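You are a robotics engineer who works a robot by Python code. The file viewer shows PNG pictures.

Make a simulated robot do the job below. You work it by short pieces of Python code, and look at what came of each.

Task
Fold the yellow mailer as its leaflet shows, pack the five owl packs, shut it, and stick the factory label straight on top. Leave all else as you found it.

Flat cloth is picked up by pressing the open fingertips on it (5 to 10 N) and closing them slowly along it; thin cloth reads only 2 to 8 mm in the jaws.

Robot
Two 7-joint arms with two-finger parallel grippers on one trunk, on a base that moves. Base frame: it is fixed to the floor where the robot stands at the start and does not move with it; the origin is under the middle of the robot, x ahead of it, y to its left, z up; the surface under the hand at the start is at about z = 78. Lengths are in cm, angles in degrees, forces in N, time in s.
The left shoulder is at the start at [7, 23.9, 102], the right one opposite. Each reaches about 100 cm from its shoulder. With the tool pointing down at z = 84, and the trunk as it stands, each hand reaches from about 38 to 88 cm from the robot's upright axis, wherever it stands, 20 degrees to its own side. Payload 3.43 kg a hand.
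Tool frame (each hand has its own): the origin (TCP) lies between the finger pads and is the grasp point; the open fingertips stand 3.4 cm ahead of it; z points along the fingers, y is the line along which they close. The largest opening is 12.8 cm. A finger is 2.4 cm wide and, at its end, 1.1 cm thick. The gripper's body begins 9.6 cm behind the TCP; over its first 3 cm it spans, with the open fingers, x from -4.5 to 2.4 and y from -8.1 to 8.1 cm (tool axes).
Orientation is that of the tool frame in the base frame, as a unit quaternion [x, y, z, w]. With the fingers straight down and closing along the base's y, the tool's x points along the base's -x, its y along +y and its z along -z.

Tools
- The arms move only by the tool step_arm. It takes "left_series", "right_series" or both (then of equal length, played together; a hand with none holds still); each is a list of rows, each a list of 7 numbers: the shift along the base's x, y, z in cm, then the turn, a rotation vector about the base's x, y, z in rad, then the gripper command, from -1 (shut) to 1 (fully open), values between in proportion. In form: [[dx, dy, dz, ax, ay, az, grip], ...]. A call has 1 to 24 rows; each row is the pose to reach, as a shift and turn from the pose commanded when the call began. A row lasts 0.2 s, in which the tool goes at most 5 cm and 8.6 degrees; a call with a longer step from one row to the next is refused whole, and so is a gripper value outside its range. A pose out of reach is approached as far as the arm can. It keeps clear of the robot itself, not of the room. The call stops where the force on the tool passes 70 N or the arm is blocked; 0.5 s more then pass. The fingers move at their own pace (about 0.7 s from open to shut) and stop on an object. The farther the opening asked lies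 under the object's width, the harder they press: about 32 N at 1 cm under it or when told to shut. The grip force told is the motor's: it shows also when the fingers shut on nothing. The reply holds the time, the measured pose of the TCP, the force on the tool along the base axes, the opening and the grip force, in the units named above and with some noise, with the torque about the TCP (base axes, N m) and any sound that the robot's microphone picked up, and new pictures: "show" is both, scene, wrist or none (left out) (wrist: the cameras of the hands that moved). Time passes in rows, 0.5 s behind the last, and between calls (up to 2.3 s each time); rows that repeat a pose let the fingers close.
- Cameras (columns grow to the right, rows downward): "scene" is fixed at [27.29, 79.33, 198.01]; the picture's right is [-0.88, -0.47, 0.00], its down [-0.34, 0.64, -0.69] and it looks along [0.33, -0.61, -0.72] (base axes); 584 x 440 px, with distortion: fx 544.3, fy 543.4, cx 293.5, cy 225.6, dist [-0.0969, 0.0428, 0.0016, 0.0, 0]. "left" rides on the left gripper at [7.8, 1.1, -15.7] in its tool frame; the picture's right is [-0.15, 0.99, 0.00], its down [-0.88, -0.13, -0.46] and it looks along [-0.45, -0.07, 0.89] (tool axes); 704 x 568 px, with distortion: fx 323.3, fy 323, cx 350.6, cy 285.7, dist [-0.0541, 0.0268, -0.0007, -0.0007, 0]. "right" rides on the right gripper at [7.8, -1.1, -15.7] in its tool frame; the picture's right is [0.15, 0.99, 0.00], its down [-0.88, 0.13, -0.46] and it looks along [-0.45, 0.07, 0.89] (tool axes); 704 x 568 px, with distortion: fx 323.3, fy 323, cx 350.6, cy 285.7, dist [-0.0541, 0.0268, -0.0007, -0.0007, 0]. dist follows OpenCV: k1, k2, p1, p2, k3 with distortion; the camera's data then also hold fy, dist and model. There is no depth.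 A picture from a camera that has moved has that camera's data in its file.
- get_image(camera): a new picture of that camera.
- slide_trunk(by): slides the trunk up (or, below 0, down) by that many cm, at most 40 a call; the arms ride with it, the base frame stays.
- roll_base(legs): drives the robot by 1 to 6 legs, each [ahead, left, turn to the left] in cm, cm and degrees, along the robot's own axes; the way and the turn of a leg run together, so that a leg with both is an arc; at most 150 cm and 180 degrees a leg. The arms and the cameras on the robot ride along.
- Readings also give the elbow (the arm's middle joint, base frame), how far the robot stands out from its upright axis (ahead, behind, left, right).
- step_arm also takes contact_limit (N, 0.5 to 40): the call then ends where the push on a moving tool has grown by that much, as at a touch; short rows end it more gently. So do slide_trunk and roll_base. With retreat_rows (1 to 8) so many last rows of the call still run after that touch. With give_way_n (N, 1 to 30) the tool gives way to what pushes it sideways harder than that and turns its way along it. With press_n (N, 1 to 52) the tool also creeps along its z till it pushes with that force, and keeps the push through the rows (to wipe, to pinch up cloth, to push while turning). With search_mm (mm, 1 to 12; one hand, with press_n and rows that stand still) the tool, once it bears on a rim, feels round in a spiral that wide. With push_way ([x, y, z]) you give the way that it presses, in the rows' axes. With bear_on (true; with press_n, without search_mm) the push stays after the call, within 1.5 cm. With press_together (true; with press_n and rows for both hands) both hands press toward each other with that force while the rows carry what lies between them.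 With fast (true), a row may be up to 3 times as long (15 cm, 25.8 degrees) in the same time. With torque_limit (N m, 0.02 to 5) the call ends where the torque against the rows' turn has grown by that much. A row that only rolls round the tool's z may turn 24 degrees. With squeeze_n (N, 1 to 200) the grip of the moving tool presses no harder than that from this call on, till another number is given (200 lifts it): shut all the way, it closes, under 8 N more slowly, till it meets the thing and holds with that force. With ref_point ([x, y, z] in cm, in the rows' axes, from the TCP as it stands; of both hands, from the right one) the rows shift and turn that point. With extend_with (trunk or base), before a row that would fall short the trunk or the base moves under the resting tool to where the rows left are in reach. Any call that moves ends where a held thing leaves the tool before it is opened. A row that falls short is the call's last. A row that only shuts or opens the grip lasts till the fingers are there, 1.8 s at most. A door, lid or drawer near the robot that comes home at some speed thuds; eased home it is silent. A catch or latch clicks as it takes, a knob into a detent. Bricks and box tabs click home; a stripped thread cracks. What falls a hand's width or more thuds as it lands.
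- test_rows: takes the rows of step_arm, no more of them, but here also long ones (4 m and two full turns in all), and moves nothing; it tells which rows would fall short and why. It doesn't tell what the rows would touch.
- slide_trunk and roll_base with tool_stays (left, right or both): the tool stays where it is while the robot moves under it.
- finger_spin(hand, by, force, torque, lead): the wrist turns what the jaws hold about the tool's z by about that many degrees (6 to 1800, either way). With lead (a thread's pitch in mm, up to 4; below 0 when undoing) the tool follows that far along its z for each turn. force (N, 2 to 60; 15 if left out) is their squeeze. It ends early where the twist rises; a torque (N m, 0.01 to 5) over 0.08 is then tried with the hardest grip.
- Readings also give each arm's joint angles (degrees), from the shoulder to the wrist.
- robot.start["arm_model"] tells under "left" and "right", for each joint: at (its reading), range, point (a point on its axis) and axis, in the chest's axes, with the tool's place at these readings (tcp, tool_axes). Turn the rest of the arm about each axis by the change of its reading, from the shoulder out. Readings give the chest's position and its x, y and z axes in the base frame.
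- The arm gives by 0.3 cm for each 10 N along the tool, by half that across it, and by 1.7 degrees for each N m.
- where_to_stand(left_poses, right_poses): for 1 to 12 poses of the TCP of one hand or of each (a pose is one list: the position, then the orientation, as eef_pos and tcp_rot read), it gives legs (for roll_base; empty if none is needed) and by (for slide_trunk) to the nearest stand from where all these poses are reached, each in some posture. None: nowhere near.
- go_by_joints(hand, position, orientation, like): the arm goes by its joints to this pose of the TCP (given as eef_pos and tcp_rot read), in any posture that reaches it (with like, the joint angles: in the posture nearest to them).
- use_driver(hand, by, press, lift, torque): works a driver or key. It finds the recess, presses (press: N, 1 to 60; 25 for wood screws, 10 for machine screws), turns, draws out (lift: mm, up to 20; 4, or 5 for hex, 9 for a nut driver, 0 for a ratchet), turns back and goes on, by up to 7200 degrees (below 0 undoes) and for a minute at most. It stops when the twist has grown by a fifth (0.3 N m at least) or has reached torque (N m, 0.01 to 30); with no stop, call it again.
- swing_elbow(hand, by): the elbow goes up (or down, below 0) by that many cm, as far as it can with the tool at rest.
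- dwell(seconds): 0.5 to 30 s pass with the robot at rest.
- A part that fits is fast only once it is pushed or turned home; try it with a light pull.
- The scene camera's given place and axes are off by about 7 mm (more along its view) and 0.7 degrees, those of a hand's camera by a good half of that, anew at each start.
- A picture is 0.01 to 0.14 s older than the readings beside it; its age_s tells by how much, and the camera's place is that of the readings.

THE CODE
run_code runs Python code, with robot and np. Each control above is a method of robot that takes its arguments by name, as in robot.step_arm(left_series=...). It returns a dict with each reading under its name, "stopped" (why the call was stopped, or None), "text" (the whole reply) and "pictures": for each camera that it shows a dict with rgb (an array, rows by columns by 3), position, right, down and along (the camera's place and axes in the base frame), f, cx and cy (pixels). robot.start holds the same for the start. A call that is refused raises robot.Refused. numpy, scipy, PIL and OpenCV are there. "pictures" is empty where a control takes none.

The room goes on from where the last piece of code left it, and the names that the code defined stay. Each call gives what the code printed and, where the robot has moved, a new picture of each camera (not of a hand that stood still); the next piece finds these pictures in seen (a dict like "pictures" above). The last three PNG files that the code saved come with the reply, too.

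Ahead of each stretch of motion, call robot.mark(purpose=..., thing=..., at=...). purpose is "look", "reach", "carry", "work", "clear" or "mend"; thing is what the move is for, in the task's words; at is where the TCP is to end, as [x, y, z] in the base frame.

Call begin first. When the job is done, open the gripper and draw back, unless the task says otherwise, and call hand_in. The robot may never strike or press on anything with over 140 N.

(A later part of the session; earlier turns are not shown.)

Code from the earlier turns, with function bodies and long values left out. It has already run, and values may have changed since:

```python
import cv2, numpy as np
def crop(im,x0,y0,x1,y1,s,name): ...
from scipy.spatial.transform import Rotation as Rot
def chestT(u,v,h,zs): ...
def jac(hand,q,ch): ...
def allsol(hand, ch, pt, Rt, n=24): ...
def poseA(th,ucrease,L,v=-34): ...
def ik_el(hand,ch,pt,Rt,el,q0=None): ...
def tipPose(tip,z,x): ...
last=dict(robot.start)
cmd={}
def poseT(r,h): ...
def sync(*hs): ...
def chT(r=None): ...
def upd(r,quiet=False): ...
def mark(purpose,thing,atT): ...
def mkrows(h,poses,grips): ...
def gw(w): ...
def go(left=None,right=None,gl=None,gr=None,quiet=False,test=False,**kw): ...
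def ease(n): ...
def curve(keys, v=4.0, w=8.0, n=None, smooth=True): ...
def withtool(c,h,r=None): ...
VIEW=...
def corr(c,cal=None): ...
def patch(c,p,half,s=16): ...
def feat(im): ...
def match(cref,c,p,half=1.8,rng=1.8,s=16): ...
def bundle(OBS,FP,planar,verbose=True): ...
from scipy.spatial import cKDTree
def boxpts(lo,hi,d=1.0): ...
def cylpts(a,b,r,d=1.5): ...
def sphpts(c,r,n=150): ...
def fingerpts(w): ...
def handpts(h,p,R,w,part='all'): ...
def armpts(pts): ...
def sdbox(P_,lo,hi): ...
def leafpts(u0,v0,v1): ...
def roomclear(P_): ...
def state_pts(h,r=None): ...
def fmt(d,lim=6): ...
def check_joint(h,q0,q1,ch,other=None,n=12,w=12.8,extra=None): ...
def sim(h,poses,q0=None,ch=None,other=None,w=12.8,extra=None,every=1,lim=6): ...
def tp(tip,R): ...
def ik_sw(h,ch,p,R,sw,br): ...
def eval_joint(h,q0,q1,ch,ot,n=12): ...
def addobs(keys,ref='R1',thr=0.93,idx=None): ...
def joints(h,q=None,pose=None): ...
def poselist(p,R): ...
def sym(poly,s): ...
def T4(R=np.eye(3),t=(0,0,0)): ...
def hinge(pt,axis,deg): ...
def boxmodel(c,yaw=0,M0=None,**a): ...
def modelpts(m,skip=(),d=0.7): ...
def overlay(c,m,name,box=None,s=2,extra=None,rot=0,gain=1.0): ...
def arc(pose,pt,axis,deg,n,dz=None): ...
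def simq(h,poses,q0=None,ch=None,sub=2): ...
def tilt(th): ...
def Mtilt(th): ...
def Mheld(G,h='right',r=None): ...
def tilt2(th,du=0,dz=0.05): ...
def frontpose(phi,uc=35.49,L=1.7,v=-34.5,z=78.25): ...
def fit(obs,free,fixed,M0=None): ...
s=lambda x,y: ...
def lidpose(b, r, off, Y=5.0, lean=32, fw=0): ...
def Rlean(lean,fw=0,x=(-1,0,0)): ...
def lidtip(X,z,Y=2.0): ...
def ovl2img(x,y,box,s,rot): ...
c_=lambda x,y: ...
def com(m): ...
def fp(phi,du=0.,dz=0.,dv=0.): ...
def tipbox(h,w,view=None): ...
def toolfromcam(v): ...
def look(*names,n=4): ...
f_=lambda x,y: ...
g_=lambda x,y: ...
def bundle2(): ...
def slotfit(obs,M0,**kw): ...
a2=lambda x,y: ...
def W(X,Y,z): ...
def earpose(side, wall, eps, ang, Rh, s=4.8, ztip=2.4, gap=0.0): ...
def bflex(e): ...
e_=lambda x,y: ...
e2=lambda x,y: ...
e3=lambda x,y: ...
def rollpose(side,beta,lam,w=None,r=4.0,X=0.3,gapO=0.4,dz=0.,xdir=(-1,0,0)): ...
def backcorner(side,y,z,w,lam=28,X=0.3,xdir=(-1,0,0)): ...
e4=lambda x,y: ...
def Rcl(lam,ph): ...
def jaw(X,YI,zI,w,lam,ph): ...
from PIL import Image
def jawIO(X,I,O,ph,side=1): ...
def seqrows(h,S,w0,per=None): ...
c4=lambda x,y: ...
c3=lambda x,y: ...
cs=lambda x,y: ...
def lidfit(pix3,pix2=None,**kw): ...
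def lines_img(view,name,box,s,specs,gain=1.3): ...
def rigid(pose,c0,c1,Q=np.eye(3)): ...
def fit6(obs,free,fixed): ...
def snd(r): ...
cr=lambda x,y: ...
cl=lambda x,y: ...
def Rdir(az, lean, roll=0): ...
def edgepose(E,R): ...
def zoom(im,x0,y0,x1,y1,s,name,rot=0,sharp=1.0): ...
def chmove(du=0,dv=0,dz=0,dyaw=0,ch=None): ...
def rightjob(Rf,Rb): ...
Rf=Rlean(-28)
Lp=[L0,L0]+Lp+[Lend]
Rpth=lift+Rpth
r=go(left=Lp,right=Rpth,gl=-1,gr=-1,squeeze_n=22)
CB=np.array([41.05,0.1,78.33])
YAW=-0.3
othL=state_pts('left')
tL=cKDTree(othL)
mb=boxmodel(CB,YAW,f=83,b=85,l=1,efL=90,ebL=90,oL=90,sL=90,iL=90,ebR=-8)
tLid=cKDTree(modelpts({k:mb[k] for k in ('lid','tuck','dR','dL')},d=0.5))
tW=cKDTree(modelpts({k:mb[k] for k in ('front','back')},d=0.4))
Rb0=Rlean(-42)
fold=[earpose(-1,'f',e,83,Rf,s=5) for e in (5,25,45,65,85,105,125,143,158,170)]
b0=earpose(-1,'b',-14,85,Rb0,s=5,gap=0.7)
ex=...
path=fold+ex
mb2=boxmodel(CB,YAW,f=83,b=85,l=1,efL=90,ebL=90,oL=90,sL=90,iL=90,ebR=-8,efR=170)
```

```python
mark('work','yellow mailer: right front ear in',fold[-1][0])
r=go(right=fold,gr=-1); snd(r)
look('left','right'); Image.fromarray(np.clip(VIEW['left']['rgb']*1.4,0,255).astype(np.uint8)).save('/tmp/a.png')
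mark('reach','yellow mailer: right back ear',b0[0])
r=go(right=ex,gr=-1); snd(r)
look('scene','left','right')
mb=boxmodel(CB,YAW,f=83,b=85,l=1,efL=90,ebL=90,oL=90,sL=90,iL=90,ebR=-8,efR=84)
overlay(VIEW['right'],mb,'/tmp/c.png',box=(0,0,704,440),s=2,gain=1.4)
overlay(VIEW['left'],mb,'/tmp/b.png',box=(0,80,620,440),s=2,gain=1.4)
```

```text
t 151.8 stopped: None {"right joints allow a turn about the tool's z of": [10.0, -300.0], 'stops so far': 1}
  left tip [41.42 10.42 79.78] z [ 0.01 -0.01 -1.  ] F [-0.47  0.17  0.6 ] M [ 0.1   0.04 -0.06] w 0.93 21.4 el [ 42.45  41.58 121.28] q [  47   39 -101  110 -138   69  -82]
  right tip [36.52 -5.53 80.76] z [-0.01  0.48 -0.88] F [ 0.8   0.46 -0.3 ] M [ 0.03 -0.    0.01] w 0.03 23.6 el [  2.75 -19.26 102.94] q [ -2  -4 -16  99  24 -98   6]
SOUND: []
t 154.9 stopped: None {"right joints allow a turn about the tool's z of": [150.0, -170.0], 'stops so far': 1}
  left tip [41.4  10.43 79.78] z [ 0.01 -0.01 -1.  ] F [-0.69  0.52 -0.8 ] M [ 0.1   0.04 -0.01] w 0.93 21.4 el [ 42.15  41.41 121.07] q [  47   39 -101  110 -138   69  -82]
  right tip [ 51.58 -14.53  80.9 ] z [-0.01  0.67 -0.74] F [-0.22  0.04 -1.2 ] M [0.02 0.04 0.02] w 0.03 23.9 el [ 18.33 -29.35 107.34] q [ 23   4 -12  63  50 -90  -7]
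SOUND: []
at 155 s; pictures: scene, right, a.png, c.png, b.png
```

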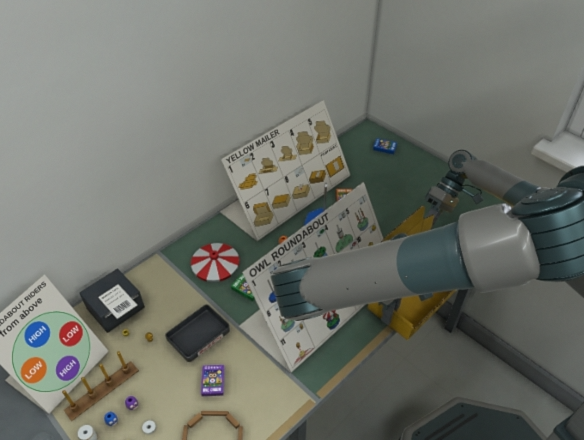

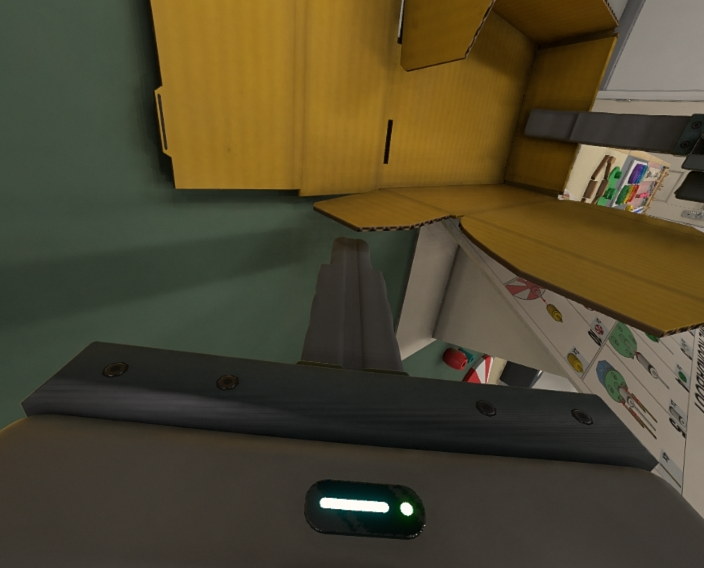

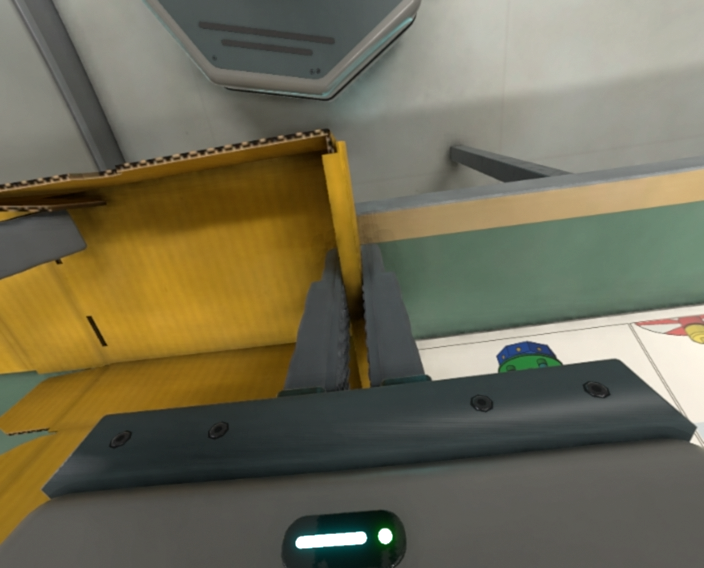

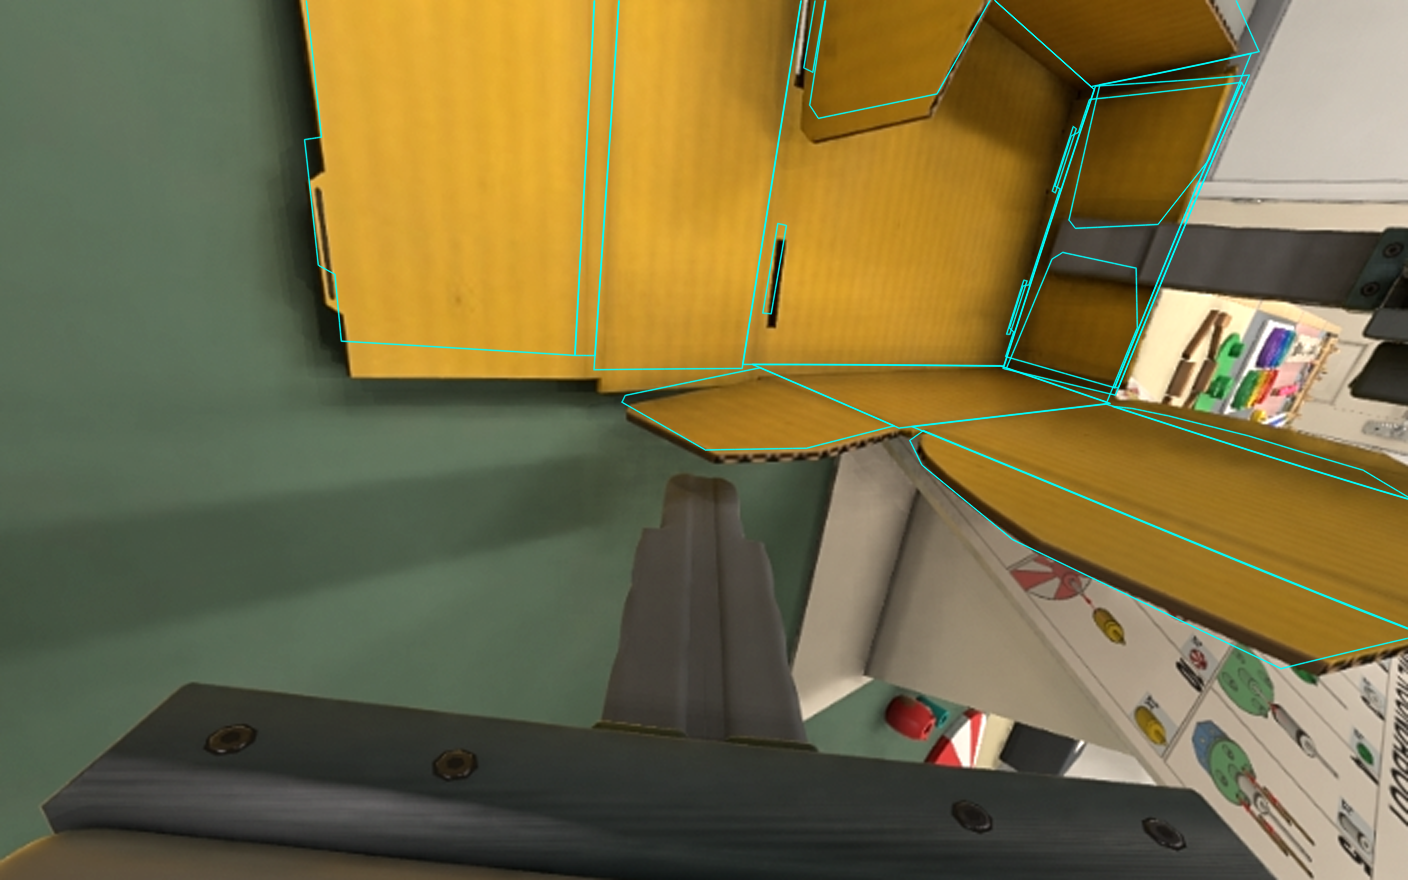

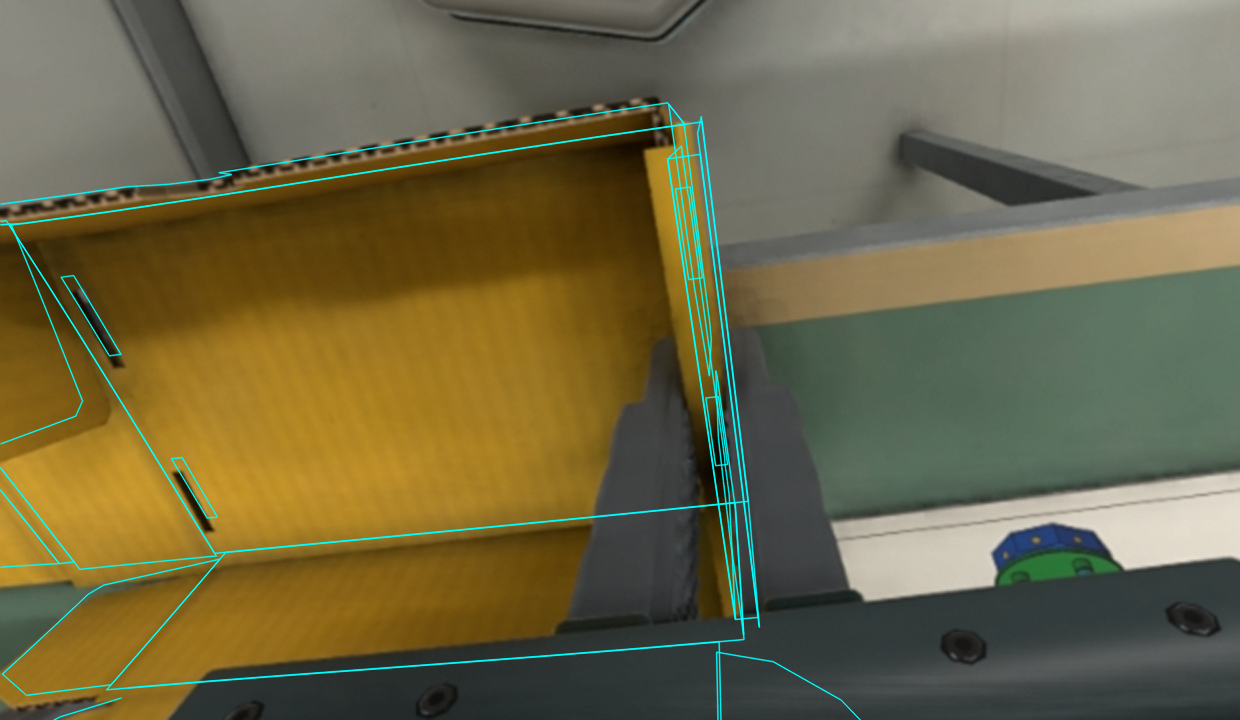

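```python
CB=np.array([41.25,0.05,78.33]); YAW=1.0
Rb=lambda e: Rlean(-np.interp(e,[20,125],[42,30]),-np.interp(e,[20,60,125,170],[0,7,15,19]))
fold=[earpose(-1,'b',e,85.5,Rb(e),s=5) for e in (0,22,44,66,88,108,127,144,158,170)]
Rl=Rlean(-28); XF=-5.2
f0=tp(W(XF,-26.2,0.2),Rl)
ex=curve([fold[-1],tp(W(3.4,-6.5,5.2),Rb(150)),tp(W(1.6,-9.5,8.6),Rlean(-29,-9)),tp(W(-2,-19,7.5),Rl),tp(W(XF+0.2,-25.6,4.0),Rl),f0],v=4.4)
path=fold+ex; print(len(path))
mb2=boxmodel(CB,YAW,f=83,b=85,l=1,efL=90,ebL=90,oL=90,sL=90,iL=90,efR=86)
q=sim('right',path,other=othL,extra=modelpts({k:v_ for k,v_ in mb2.items() if k not in('ebR',)}),w=0,lim=6)
```

```text
18
0 tip [ 50.01 -15.3   80.73] el [ 17. -30. 107.] q [ 21   5 -12  65  51 -90  -8]  {'table': 1.9, 'box': 1.7}
1 tip [ 48.1  -15.61  80.73] el [ 15. -30. 106.] q [ 18   6 -12  70  51 -91  -7]  {'table': 1.9, 'box': 1.7}
2 tip [ 46.16 -15.19  80.73] el [ 11. -30. 105.] q [ 13   7 -13  79  49 -90  -6]  {'table': 1.9, 'box': 1.6}
3 tip [ 44.41 -13.88  80.73] el [  8. -29. 104.] q [  8   7 -14  86  45 -87  -5]  {'table': 1.9, 'box': 1.6}
4 tip [ 43.33 -11.78  80.73] el [  6. -28. 103.] q [  5   6 -16  92  41 -85  -3]  {'table': 1.9, 'box': 1.4}
5 tip [ 43.06 -10.24  80.73] el [  4. -26. 103.] q [  3   5 -17  95  37 -83  -2]  {'table': 1.8, 'box': 0.8}
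6 tip [43.29 -8.67 80.73] el [  4. -25. 103.] q [  1   3 -19  96  33 -80  -1]  {'table': 1.8, 'box': 0.9}
7 tip [44.02 -7.27 80.73] el [  4. -24. 103.] q [  1   2 -20  96  32 -78  -1]  {'table': 1.8, 'box': 1.6}
8 tip [44.99 -6.29 80.73] el [  4. -24. 103.] q [  2   1 -21  95  31 -77  -1]  {'table': 1.8, 'owlleaf': 5.3, 'box': 1.5}
9 tip [45.96 -5.68 80.73] el [  5. -23. 103.] q [  2   1 -21  94  30 -75  -2]  {'table': 1.8, 'owlleaf': 4.3, 'box': 1.0}
10 tip [45.05 -6.14 82.85] el [  4. -23. 103.] q [  2   1 -21  98  30 -80   1]  {'table': 3.9, 'box': 2.1}
11 tip [43.61 -8.18 86.31] el [  6. -25. 103.] q [  4   2 -19 104  31 -91   7]  {'box': 3.4}
12 tip [ 42.03 -11.98  86.79] el [  6. -27. 103.] q [  5   4 -17 104  35 -98   9]  {'box': 3.3}
13 tip [ 40.66 -16.09  86.31] el [  6. -29. 104.] q [   6    7  -14  103   38 -102    8]  {'box': 5.1}
14 tip [ 39.15 -20.09  85.57] el [  6. -32. 104.] q [   6   11  -11  101   41 -103    6]  {}
15 tip [ 37.52 -23.77  84.12] el [  4. -34. 104.] q [   4   14   -9  100   43 -102    3]  {'table': 5.6, 'box': 5.3}
16 tip [ 36.57 -26.02  80.87] el [  3. -35. 104.] q [  3  15  -8  95  44 -98  -2]  {'table': 2.6, 'sill': 5.6, 'box': 3.1}
17 tip [ 36.51 -26.24  78.53] el [  3. -34. 104.] q [  3  15  -8  91  43 -95  -4]  {'table': 1.3, 'sill': 5.4, 'box': 1.3}
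at 155 s; pictures: none, as the robot has not moved
```

```python
mark('work','yellow mailer: right back ear in',fold[-1][0])
r=go(right=fold,gr=-1); snd(r)
look('left'); Image.fromarray(np.clip(VIEW['left']['rgb']*1.4,0,255).astype(np.uint8)).save('/tmp/a.png')
mark('reach','yellow mailer: right side wall',f0[0])
r=go(right=ex,gr=-1); snd(r)
look('scene','left','right')
mb=boxmodel(CB,YAW,f=83,b=85,l=1,efL=90,ebL=90,oL=90,sL=90,iL=90,ebR=85,efR=86)
overlay(VIEW['right'],mb,'/tmp/c.png',box=(0,0,704,440),s=2,gain=1.4)
overlay(VIEW['left'],mb,'/tmp/b.png',box=(0,80,620,440),s=2,gain=1.4)
```

```text
t 157.4 stopped: None {"right joints allow a turn about the tool's z of": [30.0, -330.0], 'stops so far': 1}
  left tip [41.47 10.44 79.78] z [ 0.01 -0.01 -1.  ] F [ 0.41 -0.29 -0.5 ] M [0.07 0.04 0.11] w 0.93 21.3 el [ 42.14  41.47 121.19] q [  47   39 -101  109 -138   69  -82]
  right tip [45.89 -5.42 80.91] z [ 0.25  0.51 -0.82] F [0.07 0.13 0.2 ] M [-0.    0.04  0.05] w 0.03 23.6 el [  4.84 -23.13 102.83] q [  3   0 -21  94  31 -77  -2]
SOUND: []
t 159.7 stopped: None {"right joints allow a turn about the tool's z of": [140.0, -190.0], 'stops so far': 1}
  left tip [41.43 10.41 79.78] z [ 0.01 -0.01 -1.  ] F [-0.49 -1.1  -1.5 ] M [0.09 0.02 0.02] w 0.93 21.6 el [ 42.37  41.48 121.4 ] q [  47   39 -101  110 -138   69  -83]
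  right tip [ 36.2  -25.69  78.53] z [-0.01  0.47 -0.88] F [-0.48 -0.15  0.  ] M [-0.01 -0.04  0.01] w 0.03 23.9 el [  2.44 -35.74 104.71] q [  4  17 -12  91  46 -93  -2]
SOUND: []
at 160 s; pictures: scene, right, a.png, c.png, b.png
```

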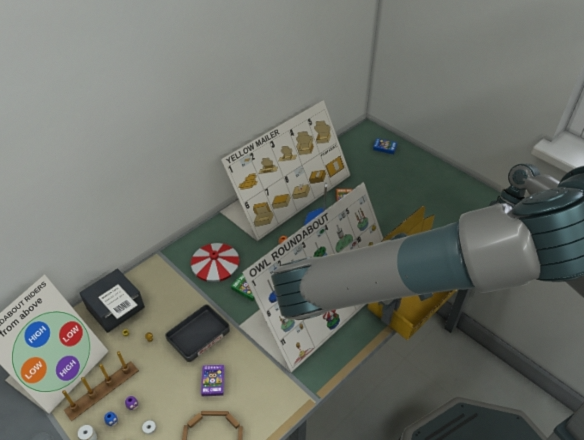

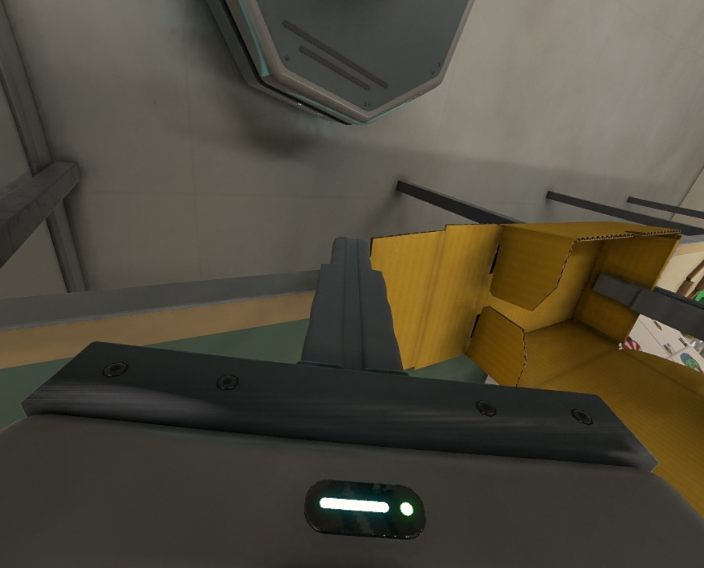

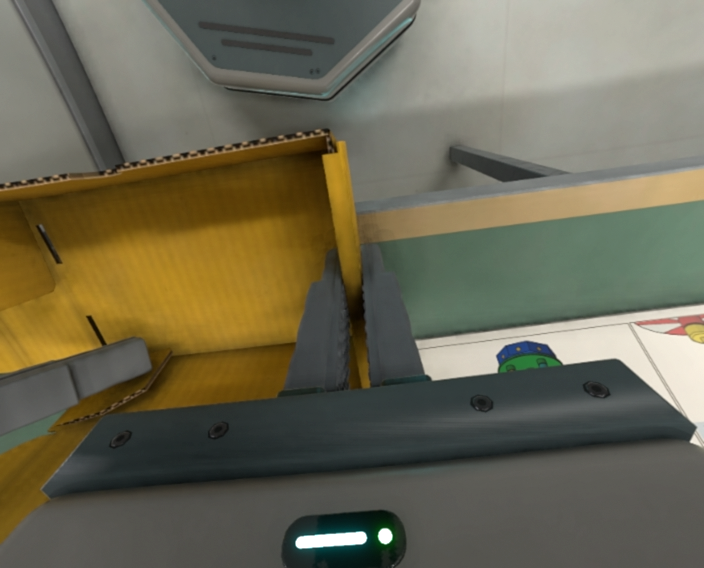

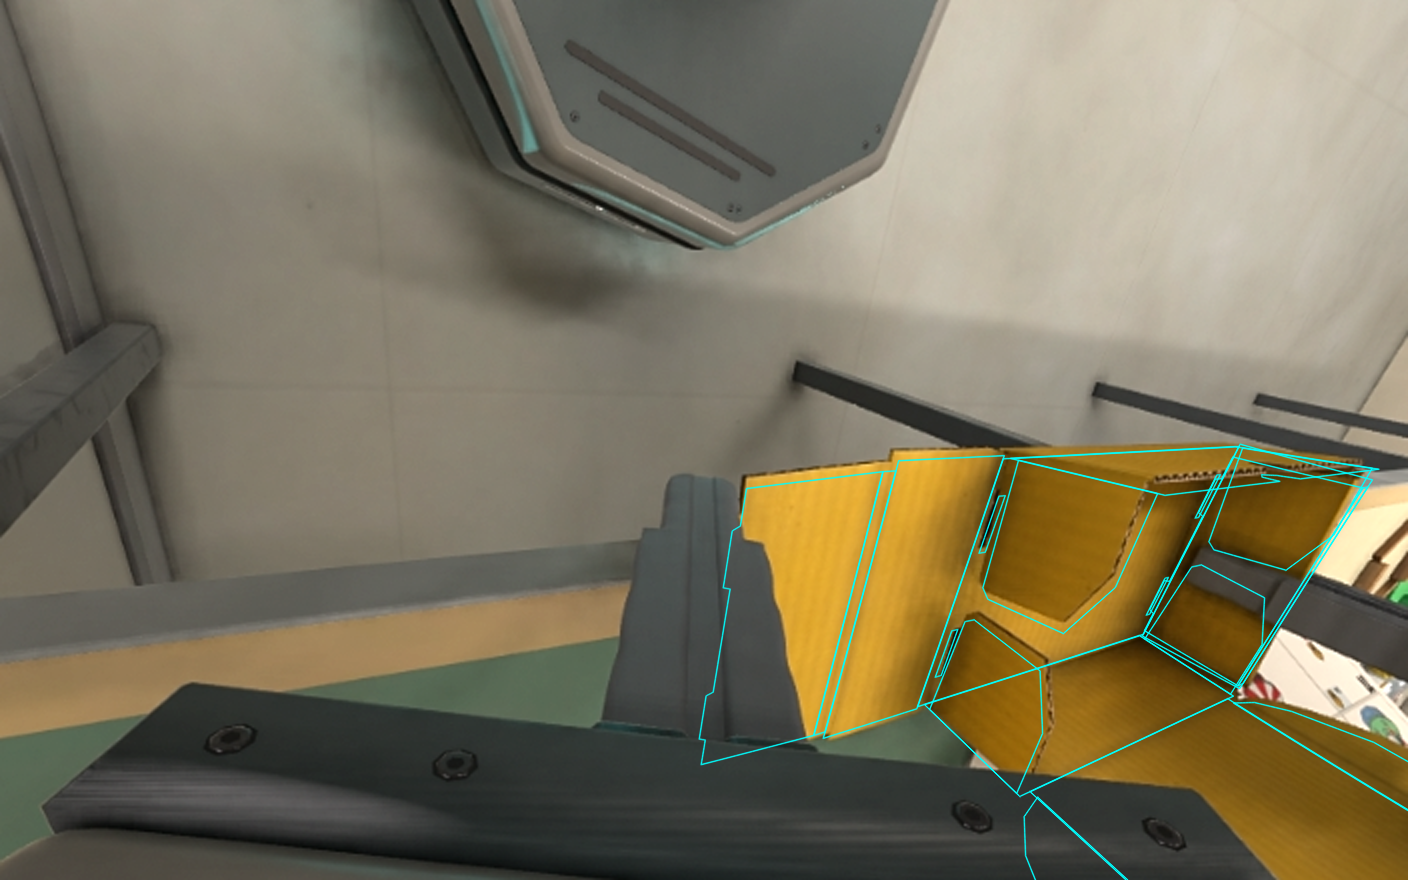

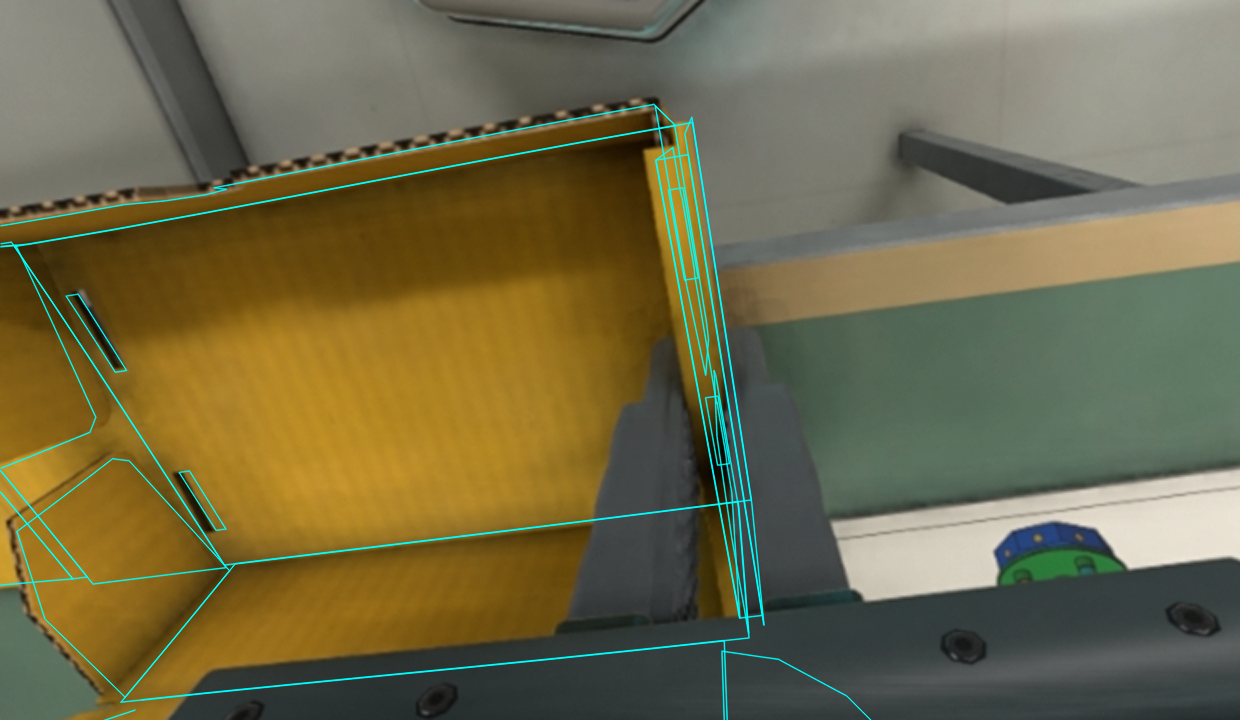

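```python
CB=np.array([41.15,-0.05,78.33]); YAW=0.4
XF=-5.1
keys=[cmd['right']]+[tp(W(X,-y,z),Rl) for X,y,z in ((XF,25.3,-1.5),(XF,23.9,-4),(XF,23.1,-3.2),(XF,22.9,-0.3),(XF+0.2,21.9,3.4),(-4.2,20.0,6.1),(-3.0,17.3,7.7))]
lift=curve(keys,v=2.6)
S=[backcorner(-1,13.5,9.5,0.0,X=-1.6),backcorner(-1,10.5,9.9,1.5,X=-0.4),backcorner(-1,8.2,9.3,3.6),rollpose(-1,70,27,gapO=1.0)]
c_=cmd['right']; cmd['right']=lift[-1]; rows2,gs2=seqrows('right',S,0.0); cmd['right']=c_
print(len(lift),len(rows2))
q=sim('right',lift+rows2,other=othL,extra=modelpts({k:mb[k] for k in ('lid','tuck','dR','front','back')}),w=0,lim=6)
```

```text
9 8
0 tip [ 36.27 -25.66  77.36] el [  3. -35. 105.] q [  4  17 -12  89  45 -91  -3]  {'table': 1.5, 'sill': 5.9}
1 tip [ 36.22 -24.68  75.15] el [  3. -35. 104.] q [  4  16 -13  86  44 -88  -5]  {'table': 1.6}
2 tip [ 36.21 -23.17  75.25] el [  3. -34. 104.] q [  3  15 -13  87  43 -88  -3]  {'table': 1.6}
3 tip [ 36.21 -23.02  77.66] el [  3. -34. 104.] q [  3  15 -13  91  43 -91  -1]  {'table': 1.6}
4 tip [ 36.27 -22.58  80.04] el [  2. -34. 104.] q [  3  15 -13  95  44 -94   2]  {'table': 2.1}
5 tip [ 36.48 -21.72  82.28] el [  3. -34. 104.] q [  3  15 -13  99  44 -97   5]  {'table': 3.9}
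6 tip [ 36.99 -20.33  84.19] el [  3. -33. 104.] q [   4   14  -14  102   43 -100    8]  {'table': 5.7}
7 tip [ 37.76 -18.5   85.54] el [  4. -32. 104.] q [   5   12  -15  103   42 -101   10]  {}
8 tip [ 38.27 -17.37  86.03] el [  5. -32. 104.] q [   5   11  -16  104   42 -102   11]  {}
9 tip [ 38.96 -15.91  86.7 ] el [  6. -31. 104.] q [   6   10  -17  104   41 -102   12]  {}
10 tip [ 39.65 -14.44  87.36] el [  7. -30. 104.] q [   7    9  -18  104   40 -103   14]  {}
11 tip [ 40.24 -13.27  87.38] el [  7. -29. 104.] q [   8    8  -19  103   39 -103   14]  {}
12 tip [ 40.83 -12.1   87.41] el [  8. -29. 104.] q [   9    7  -20  102   38 -103   15]  {'box': 5.1}
13 tip [ 41.18 -11.41  86.86] el [  8. -28. 104.] q [   9    6  -20  101   37 -102   15]  {'box': 4.4}
14 tip [ 41.52 -10.72  86.32] el [  9. -28. 104.] q [   9    5  -21  100   37 -101   15]  {'box': 3.8}
15 tip [ 41.52 -10.18  85.82] el [  9. -27. 104.] q [   9    5  -22   99   36 -100   15]  {'box': 3.8}
16 tip [41.52 -9.64 85.33] el [  9. -27. 104.] q [  9   4 -22  99  35 -99  15]  {'box': 3.7}
at 160 s; pictures: none, as the robot has not moved
```

```python
mark('work','yellow mailer: right side wall up',rows2[-1][0])
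r=go(right=lift+rows2,gr=[-1]*len(lift)+gs2); snd(r)
look('scene','left','right')
mb=boxmodel(CB,YAW,f=83,b=85,l=1,efL=90,ebL=90,oL=90,sL=90,iL=90,ebR=88,efR=88,oR=90,sR=35,iR=35)
overlay(VIEW['right'],mb,'/tmp/c.png',box=(150,60,704,440),s=2,gain=1.4)
overlay(VIEW['left'],mb,'/tmp/b.png',box=(0,80,420,440),s=2,gain=1.4)
```

```text
t 163.7 stopped: None {"right joints allow a turn about the tool's z of": [70.0, -220.0], 'stops so far': 1}
  left tip [41.36 10.56 79.92] z [ 0.   -0.01 -1.  ] F [ 1.07  3.27 -0.2 ] M [0.06 0.08 0.21] w 0.94 21.5 el [ 42.37  41.48 121.4 ] q [  47   39 -101  110 -137   69  -83]
  right tip [41.48 -9.47 85.48] z [-0.01  0.46 -0.89] F [-0.43 -3.28  2.2 ] M [ 0.01 -0.03 -0.05] w 5.93 0.0 el [  8.83 -28.58 103.84] q [ 10   6 -25  99  37 -99  18]
SOUND: []
at 164 s; pictures: scene, right, c.png, b.png
```

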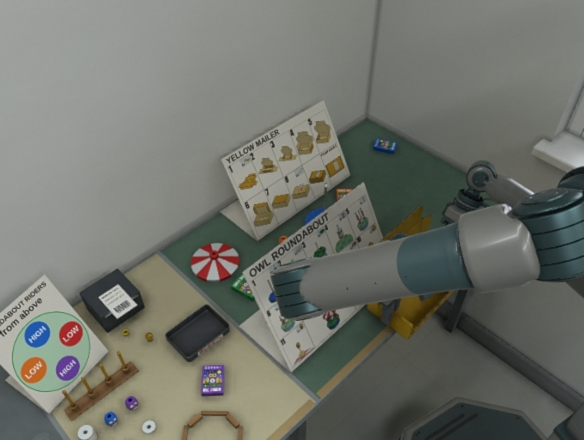

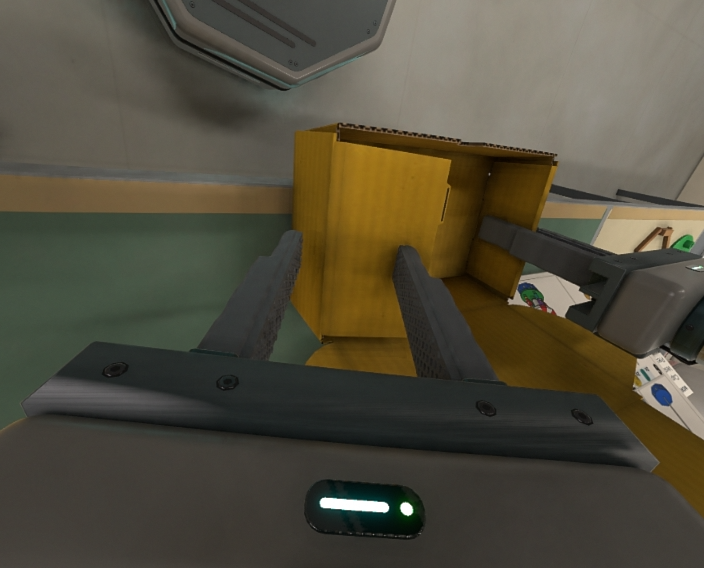

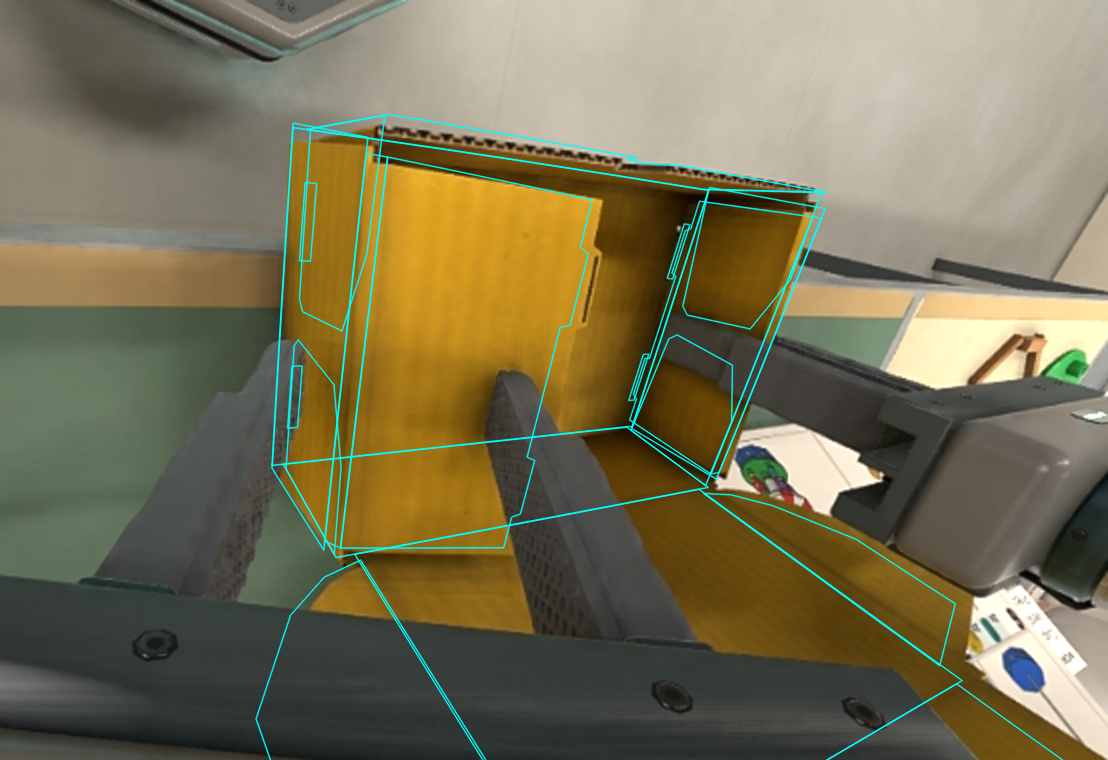

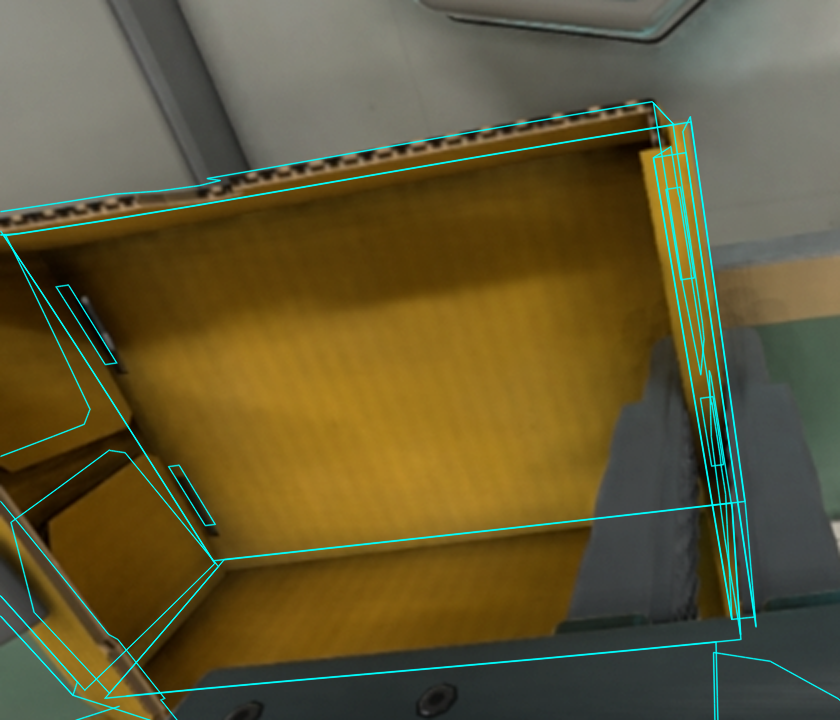

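```python
CB=np.array([41.3,0.15,78.33]); YAW=0.6
S=[rollpose(-1,85,25,gapO=0.8),rollpose(-1,100,22,gapO=0.5),rollpose(-1,115,19,gapO=0.3),rollpose(-1,130,15,gapO=0.1),rollpose(-1,145,10,gapO=0.0),rollpose(-1,157,6,gapO=-0.1)]
rows,gs=seqrows('right',S,last['right_gripper_width']); print(len(rows))
mark('work','yellow mailer: right inner wall rolled over',rows[-1][0])
r=go(right=rows,gr=gs,contact_limit=10); snd(r)
look('scene','left','right')
mb=boxmodel(CB,YAW,f=83,b=85,l=1,efL=90,ebL=90,oL=90,sL=90,iL=90,ebR=88,efR=88,oR=90,sR=78,iR=78)
overlay(VIEW['right'],mb,'/tmp/c.png',box=(200,80,560,440),s=3,gain=1.4)
overlay(VIEW['left'],mb,'/tmp/b.png',box=(0,80,420,440),s=2,gain=1.6)
```

```text
6
t 166.0 stopped: stopped in row 6 (right hand): the force on the tool changed by as much as was asked; the commanded pose now lies on the row's line, as far along as the tool got {"right joints allow a turn about the tool's z of": [60.0, -260.0], 'stops so far': 1, 'stopped in row 6 (right hand)': "the force on the tool changed by as much as was asked; the commanded pose now lies on the row's line, as far along as the tool got"}
  left tip [41.4  10.71 79.85] z [ 0.   -0.01 -1.  ] F [0.67 4.51 0.  ] M [0.01 0.06 0.17] w 0.93 21.4 el [ 42.27  41.61 121.41] q [  47   40 -101  110 -137   69  -83]
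  right tip [41.65 -9.37 82.47] z [-0.02  0.27 -0.96] F [-0.99 -4.51 -1.  ] M [-0.22  0.03  0.04] w 2.82 5.7 el [  9.75 -27.02 104.  ] q [ 11   5 -32  97  26 -98  21]
  synced right 
SOUND: ["stopped in row 6 (right hand): the force on the tool changed by as much as was asked; the commanded pose now lies on the row's line, as far along as the tool got"]
at 166 s; pictures: scene, right, c.png, b.png
```

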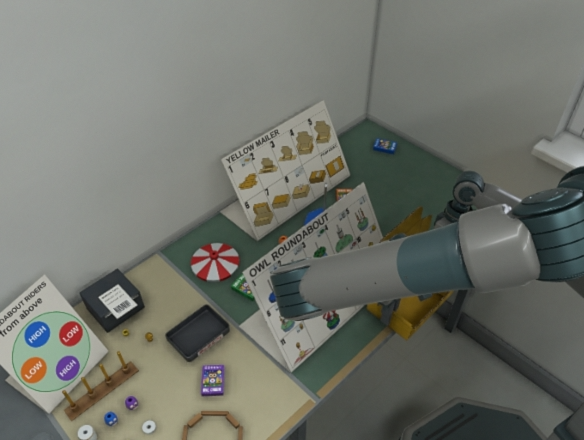

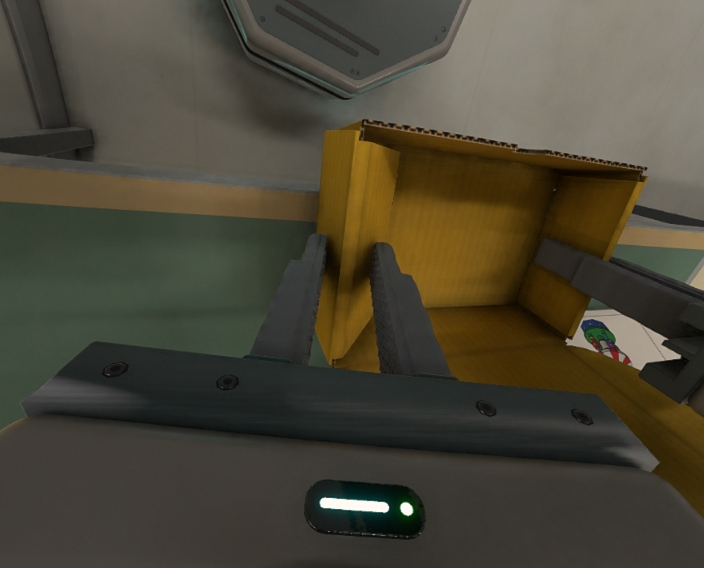

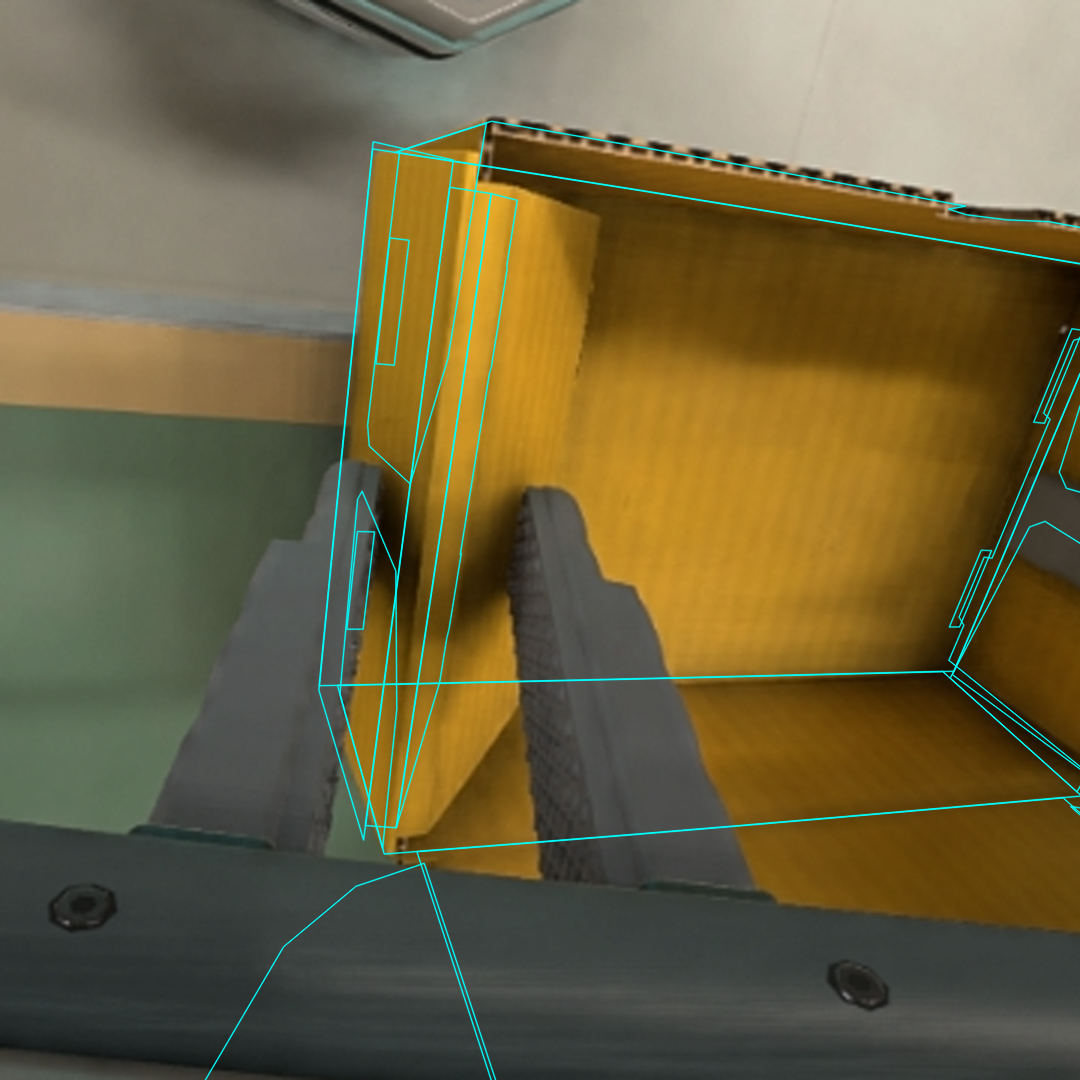

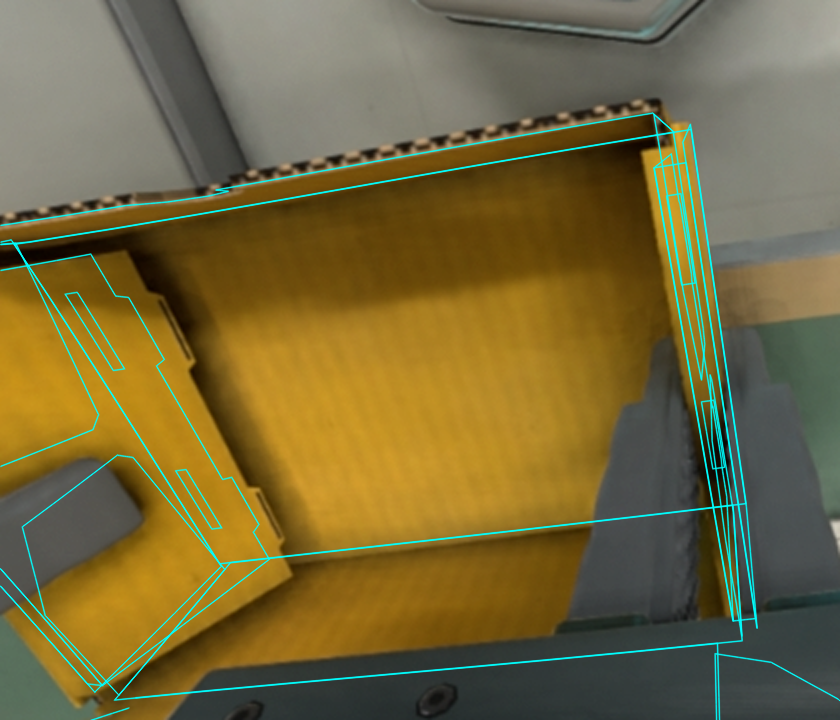

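```python
K=[((8.1,3.5),(11.2,2.95)),((8.5,2.6),(11.2,2.35)),((9.1,2.1),(11.2,2.1)),((9.8,2.2),(11.15,2.2)),((10.2,2.4),(11.05,2.4)),((10.2,2.45),(11.05,2.45))]
S=[jawIO(0.3,I,O,0,side=-1) for I,O in K]
rows=[s[0] for s in S]; gs=[gw(s[1]) for s in S]
print([round(np.degrees(Rot.from_matrix(a[1]@b[1].T).magnitude()),1) for a,b in zip([cmd['right']]+rows,rows)])
mark('work','yellow mailer: right tabs into their slots',rows[-1][0])
r=go(right=rows,gr=gs); snd(r)
look('scene','left','right',n=8)
zoom(np.clip(VIEW['left']['rgb']*2.0,0,255).astype(np.uint8),0,190,160,440,5,'/tmp/b.png',0,0.5)
crop(np.clip(VIEW['right']['rgb']*1.6,0,255).astype(np.uint8),260,100,470,400,4,'/tmp/c.png')
```

```text
[np.float64(5.9), np.float64(4.8), np.float64(5.3), np.float64(0.0), np.float64(0.0), np.float64(0.0)]
t 167.6 stopped: None {"right joints allow a turn about the tool's z of": [50.0, -270.0], 'stops so far': 1}
  left tip [41.37 10.73 79.86] z [ 0.   -0.01 -1.  ] F [-0.5  -1.42 -1.5 ] M [0.09 0.15 0.04] w 0.93 21.8 el [ 42.44  41.64 121.3 ] q [  47   40 -101  109 -137   69  -83]
  right tip [ 41.56 -10.03  80.79] z [ 0.01  0.02 -1.  ] F [ 0.57 -0.14  2.1 ] M [ 0.45 -0.08 -0.05] w 1.87 18.4 el [ 11.22 -25.51 103.95] q [  12    3  -41   95   11 -101   27]
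SOUND: []
at 168 s; pictures: scene, right, b.png, c.png
```

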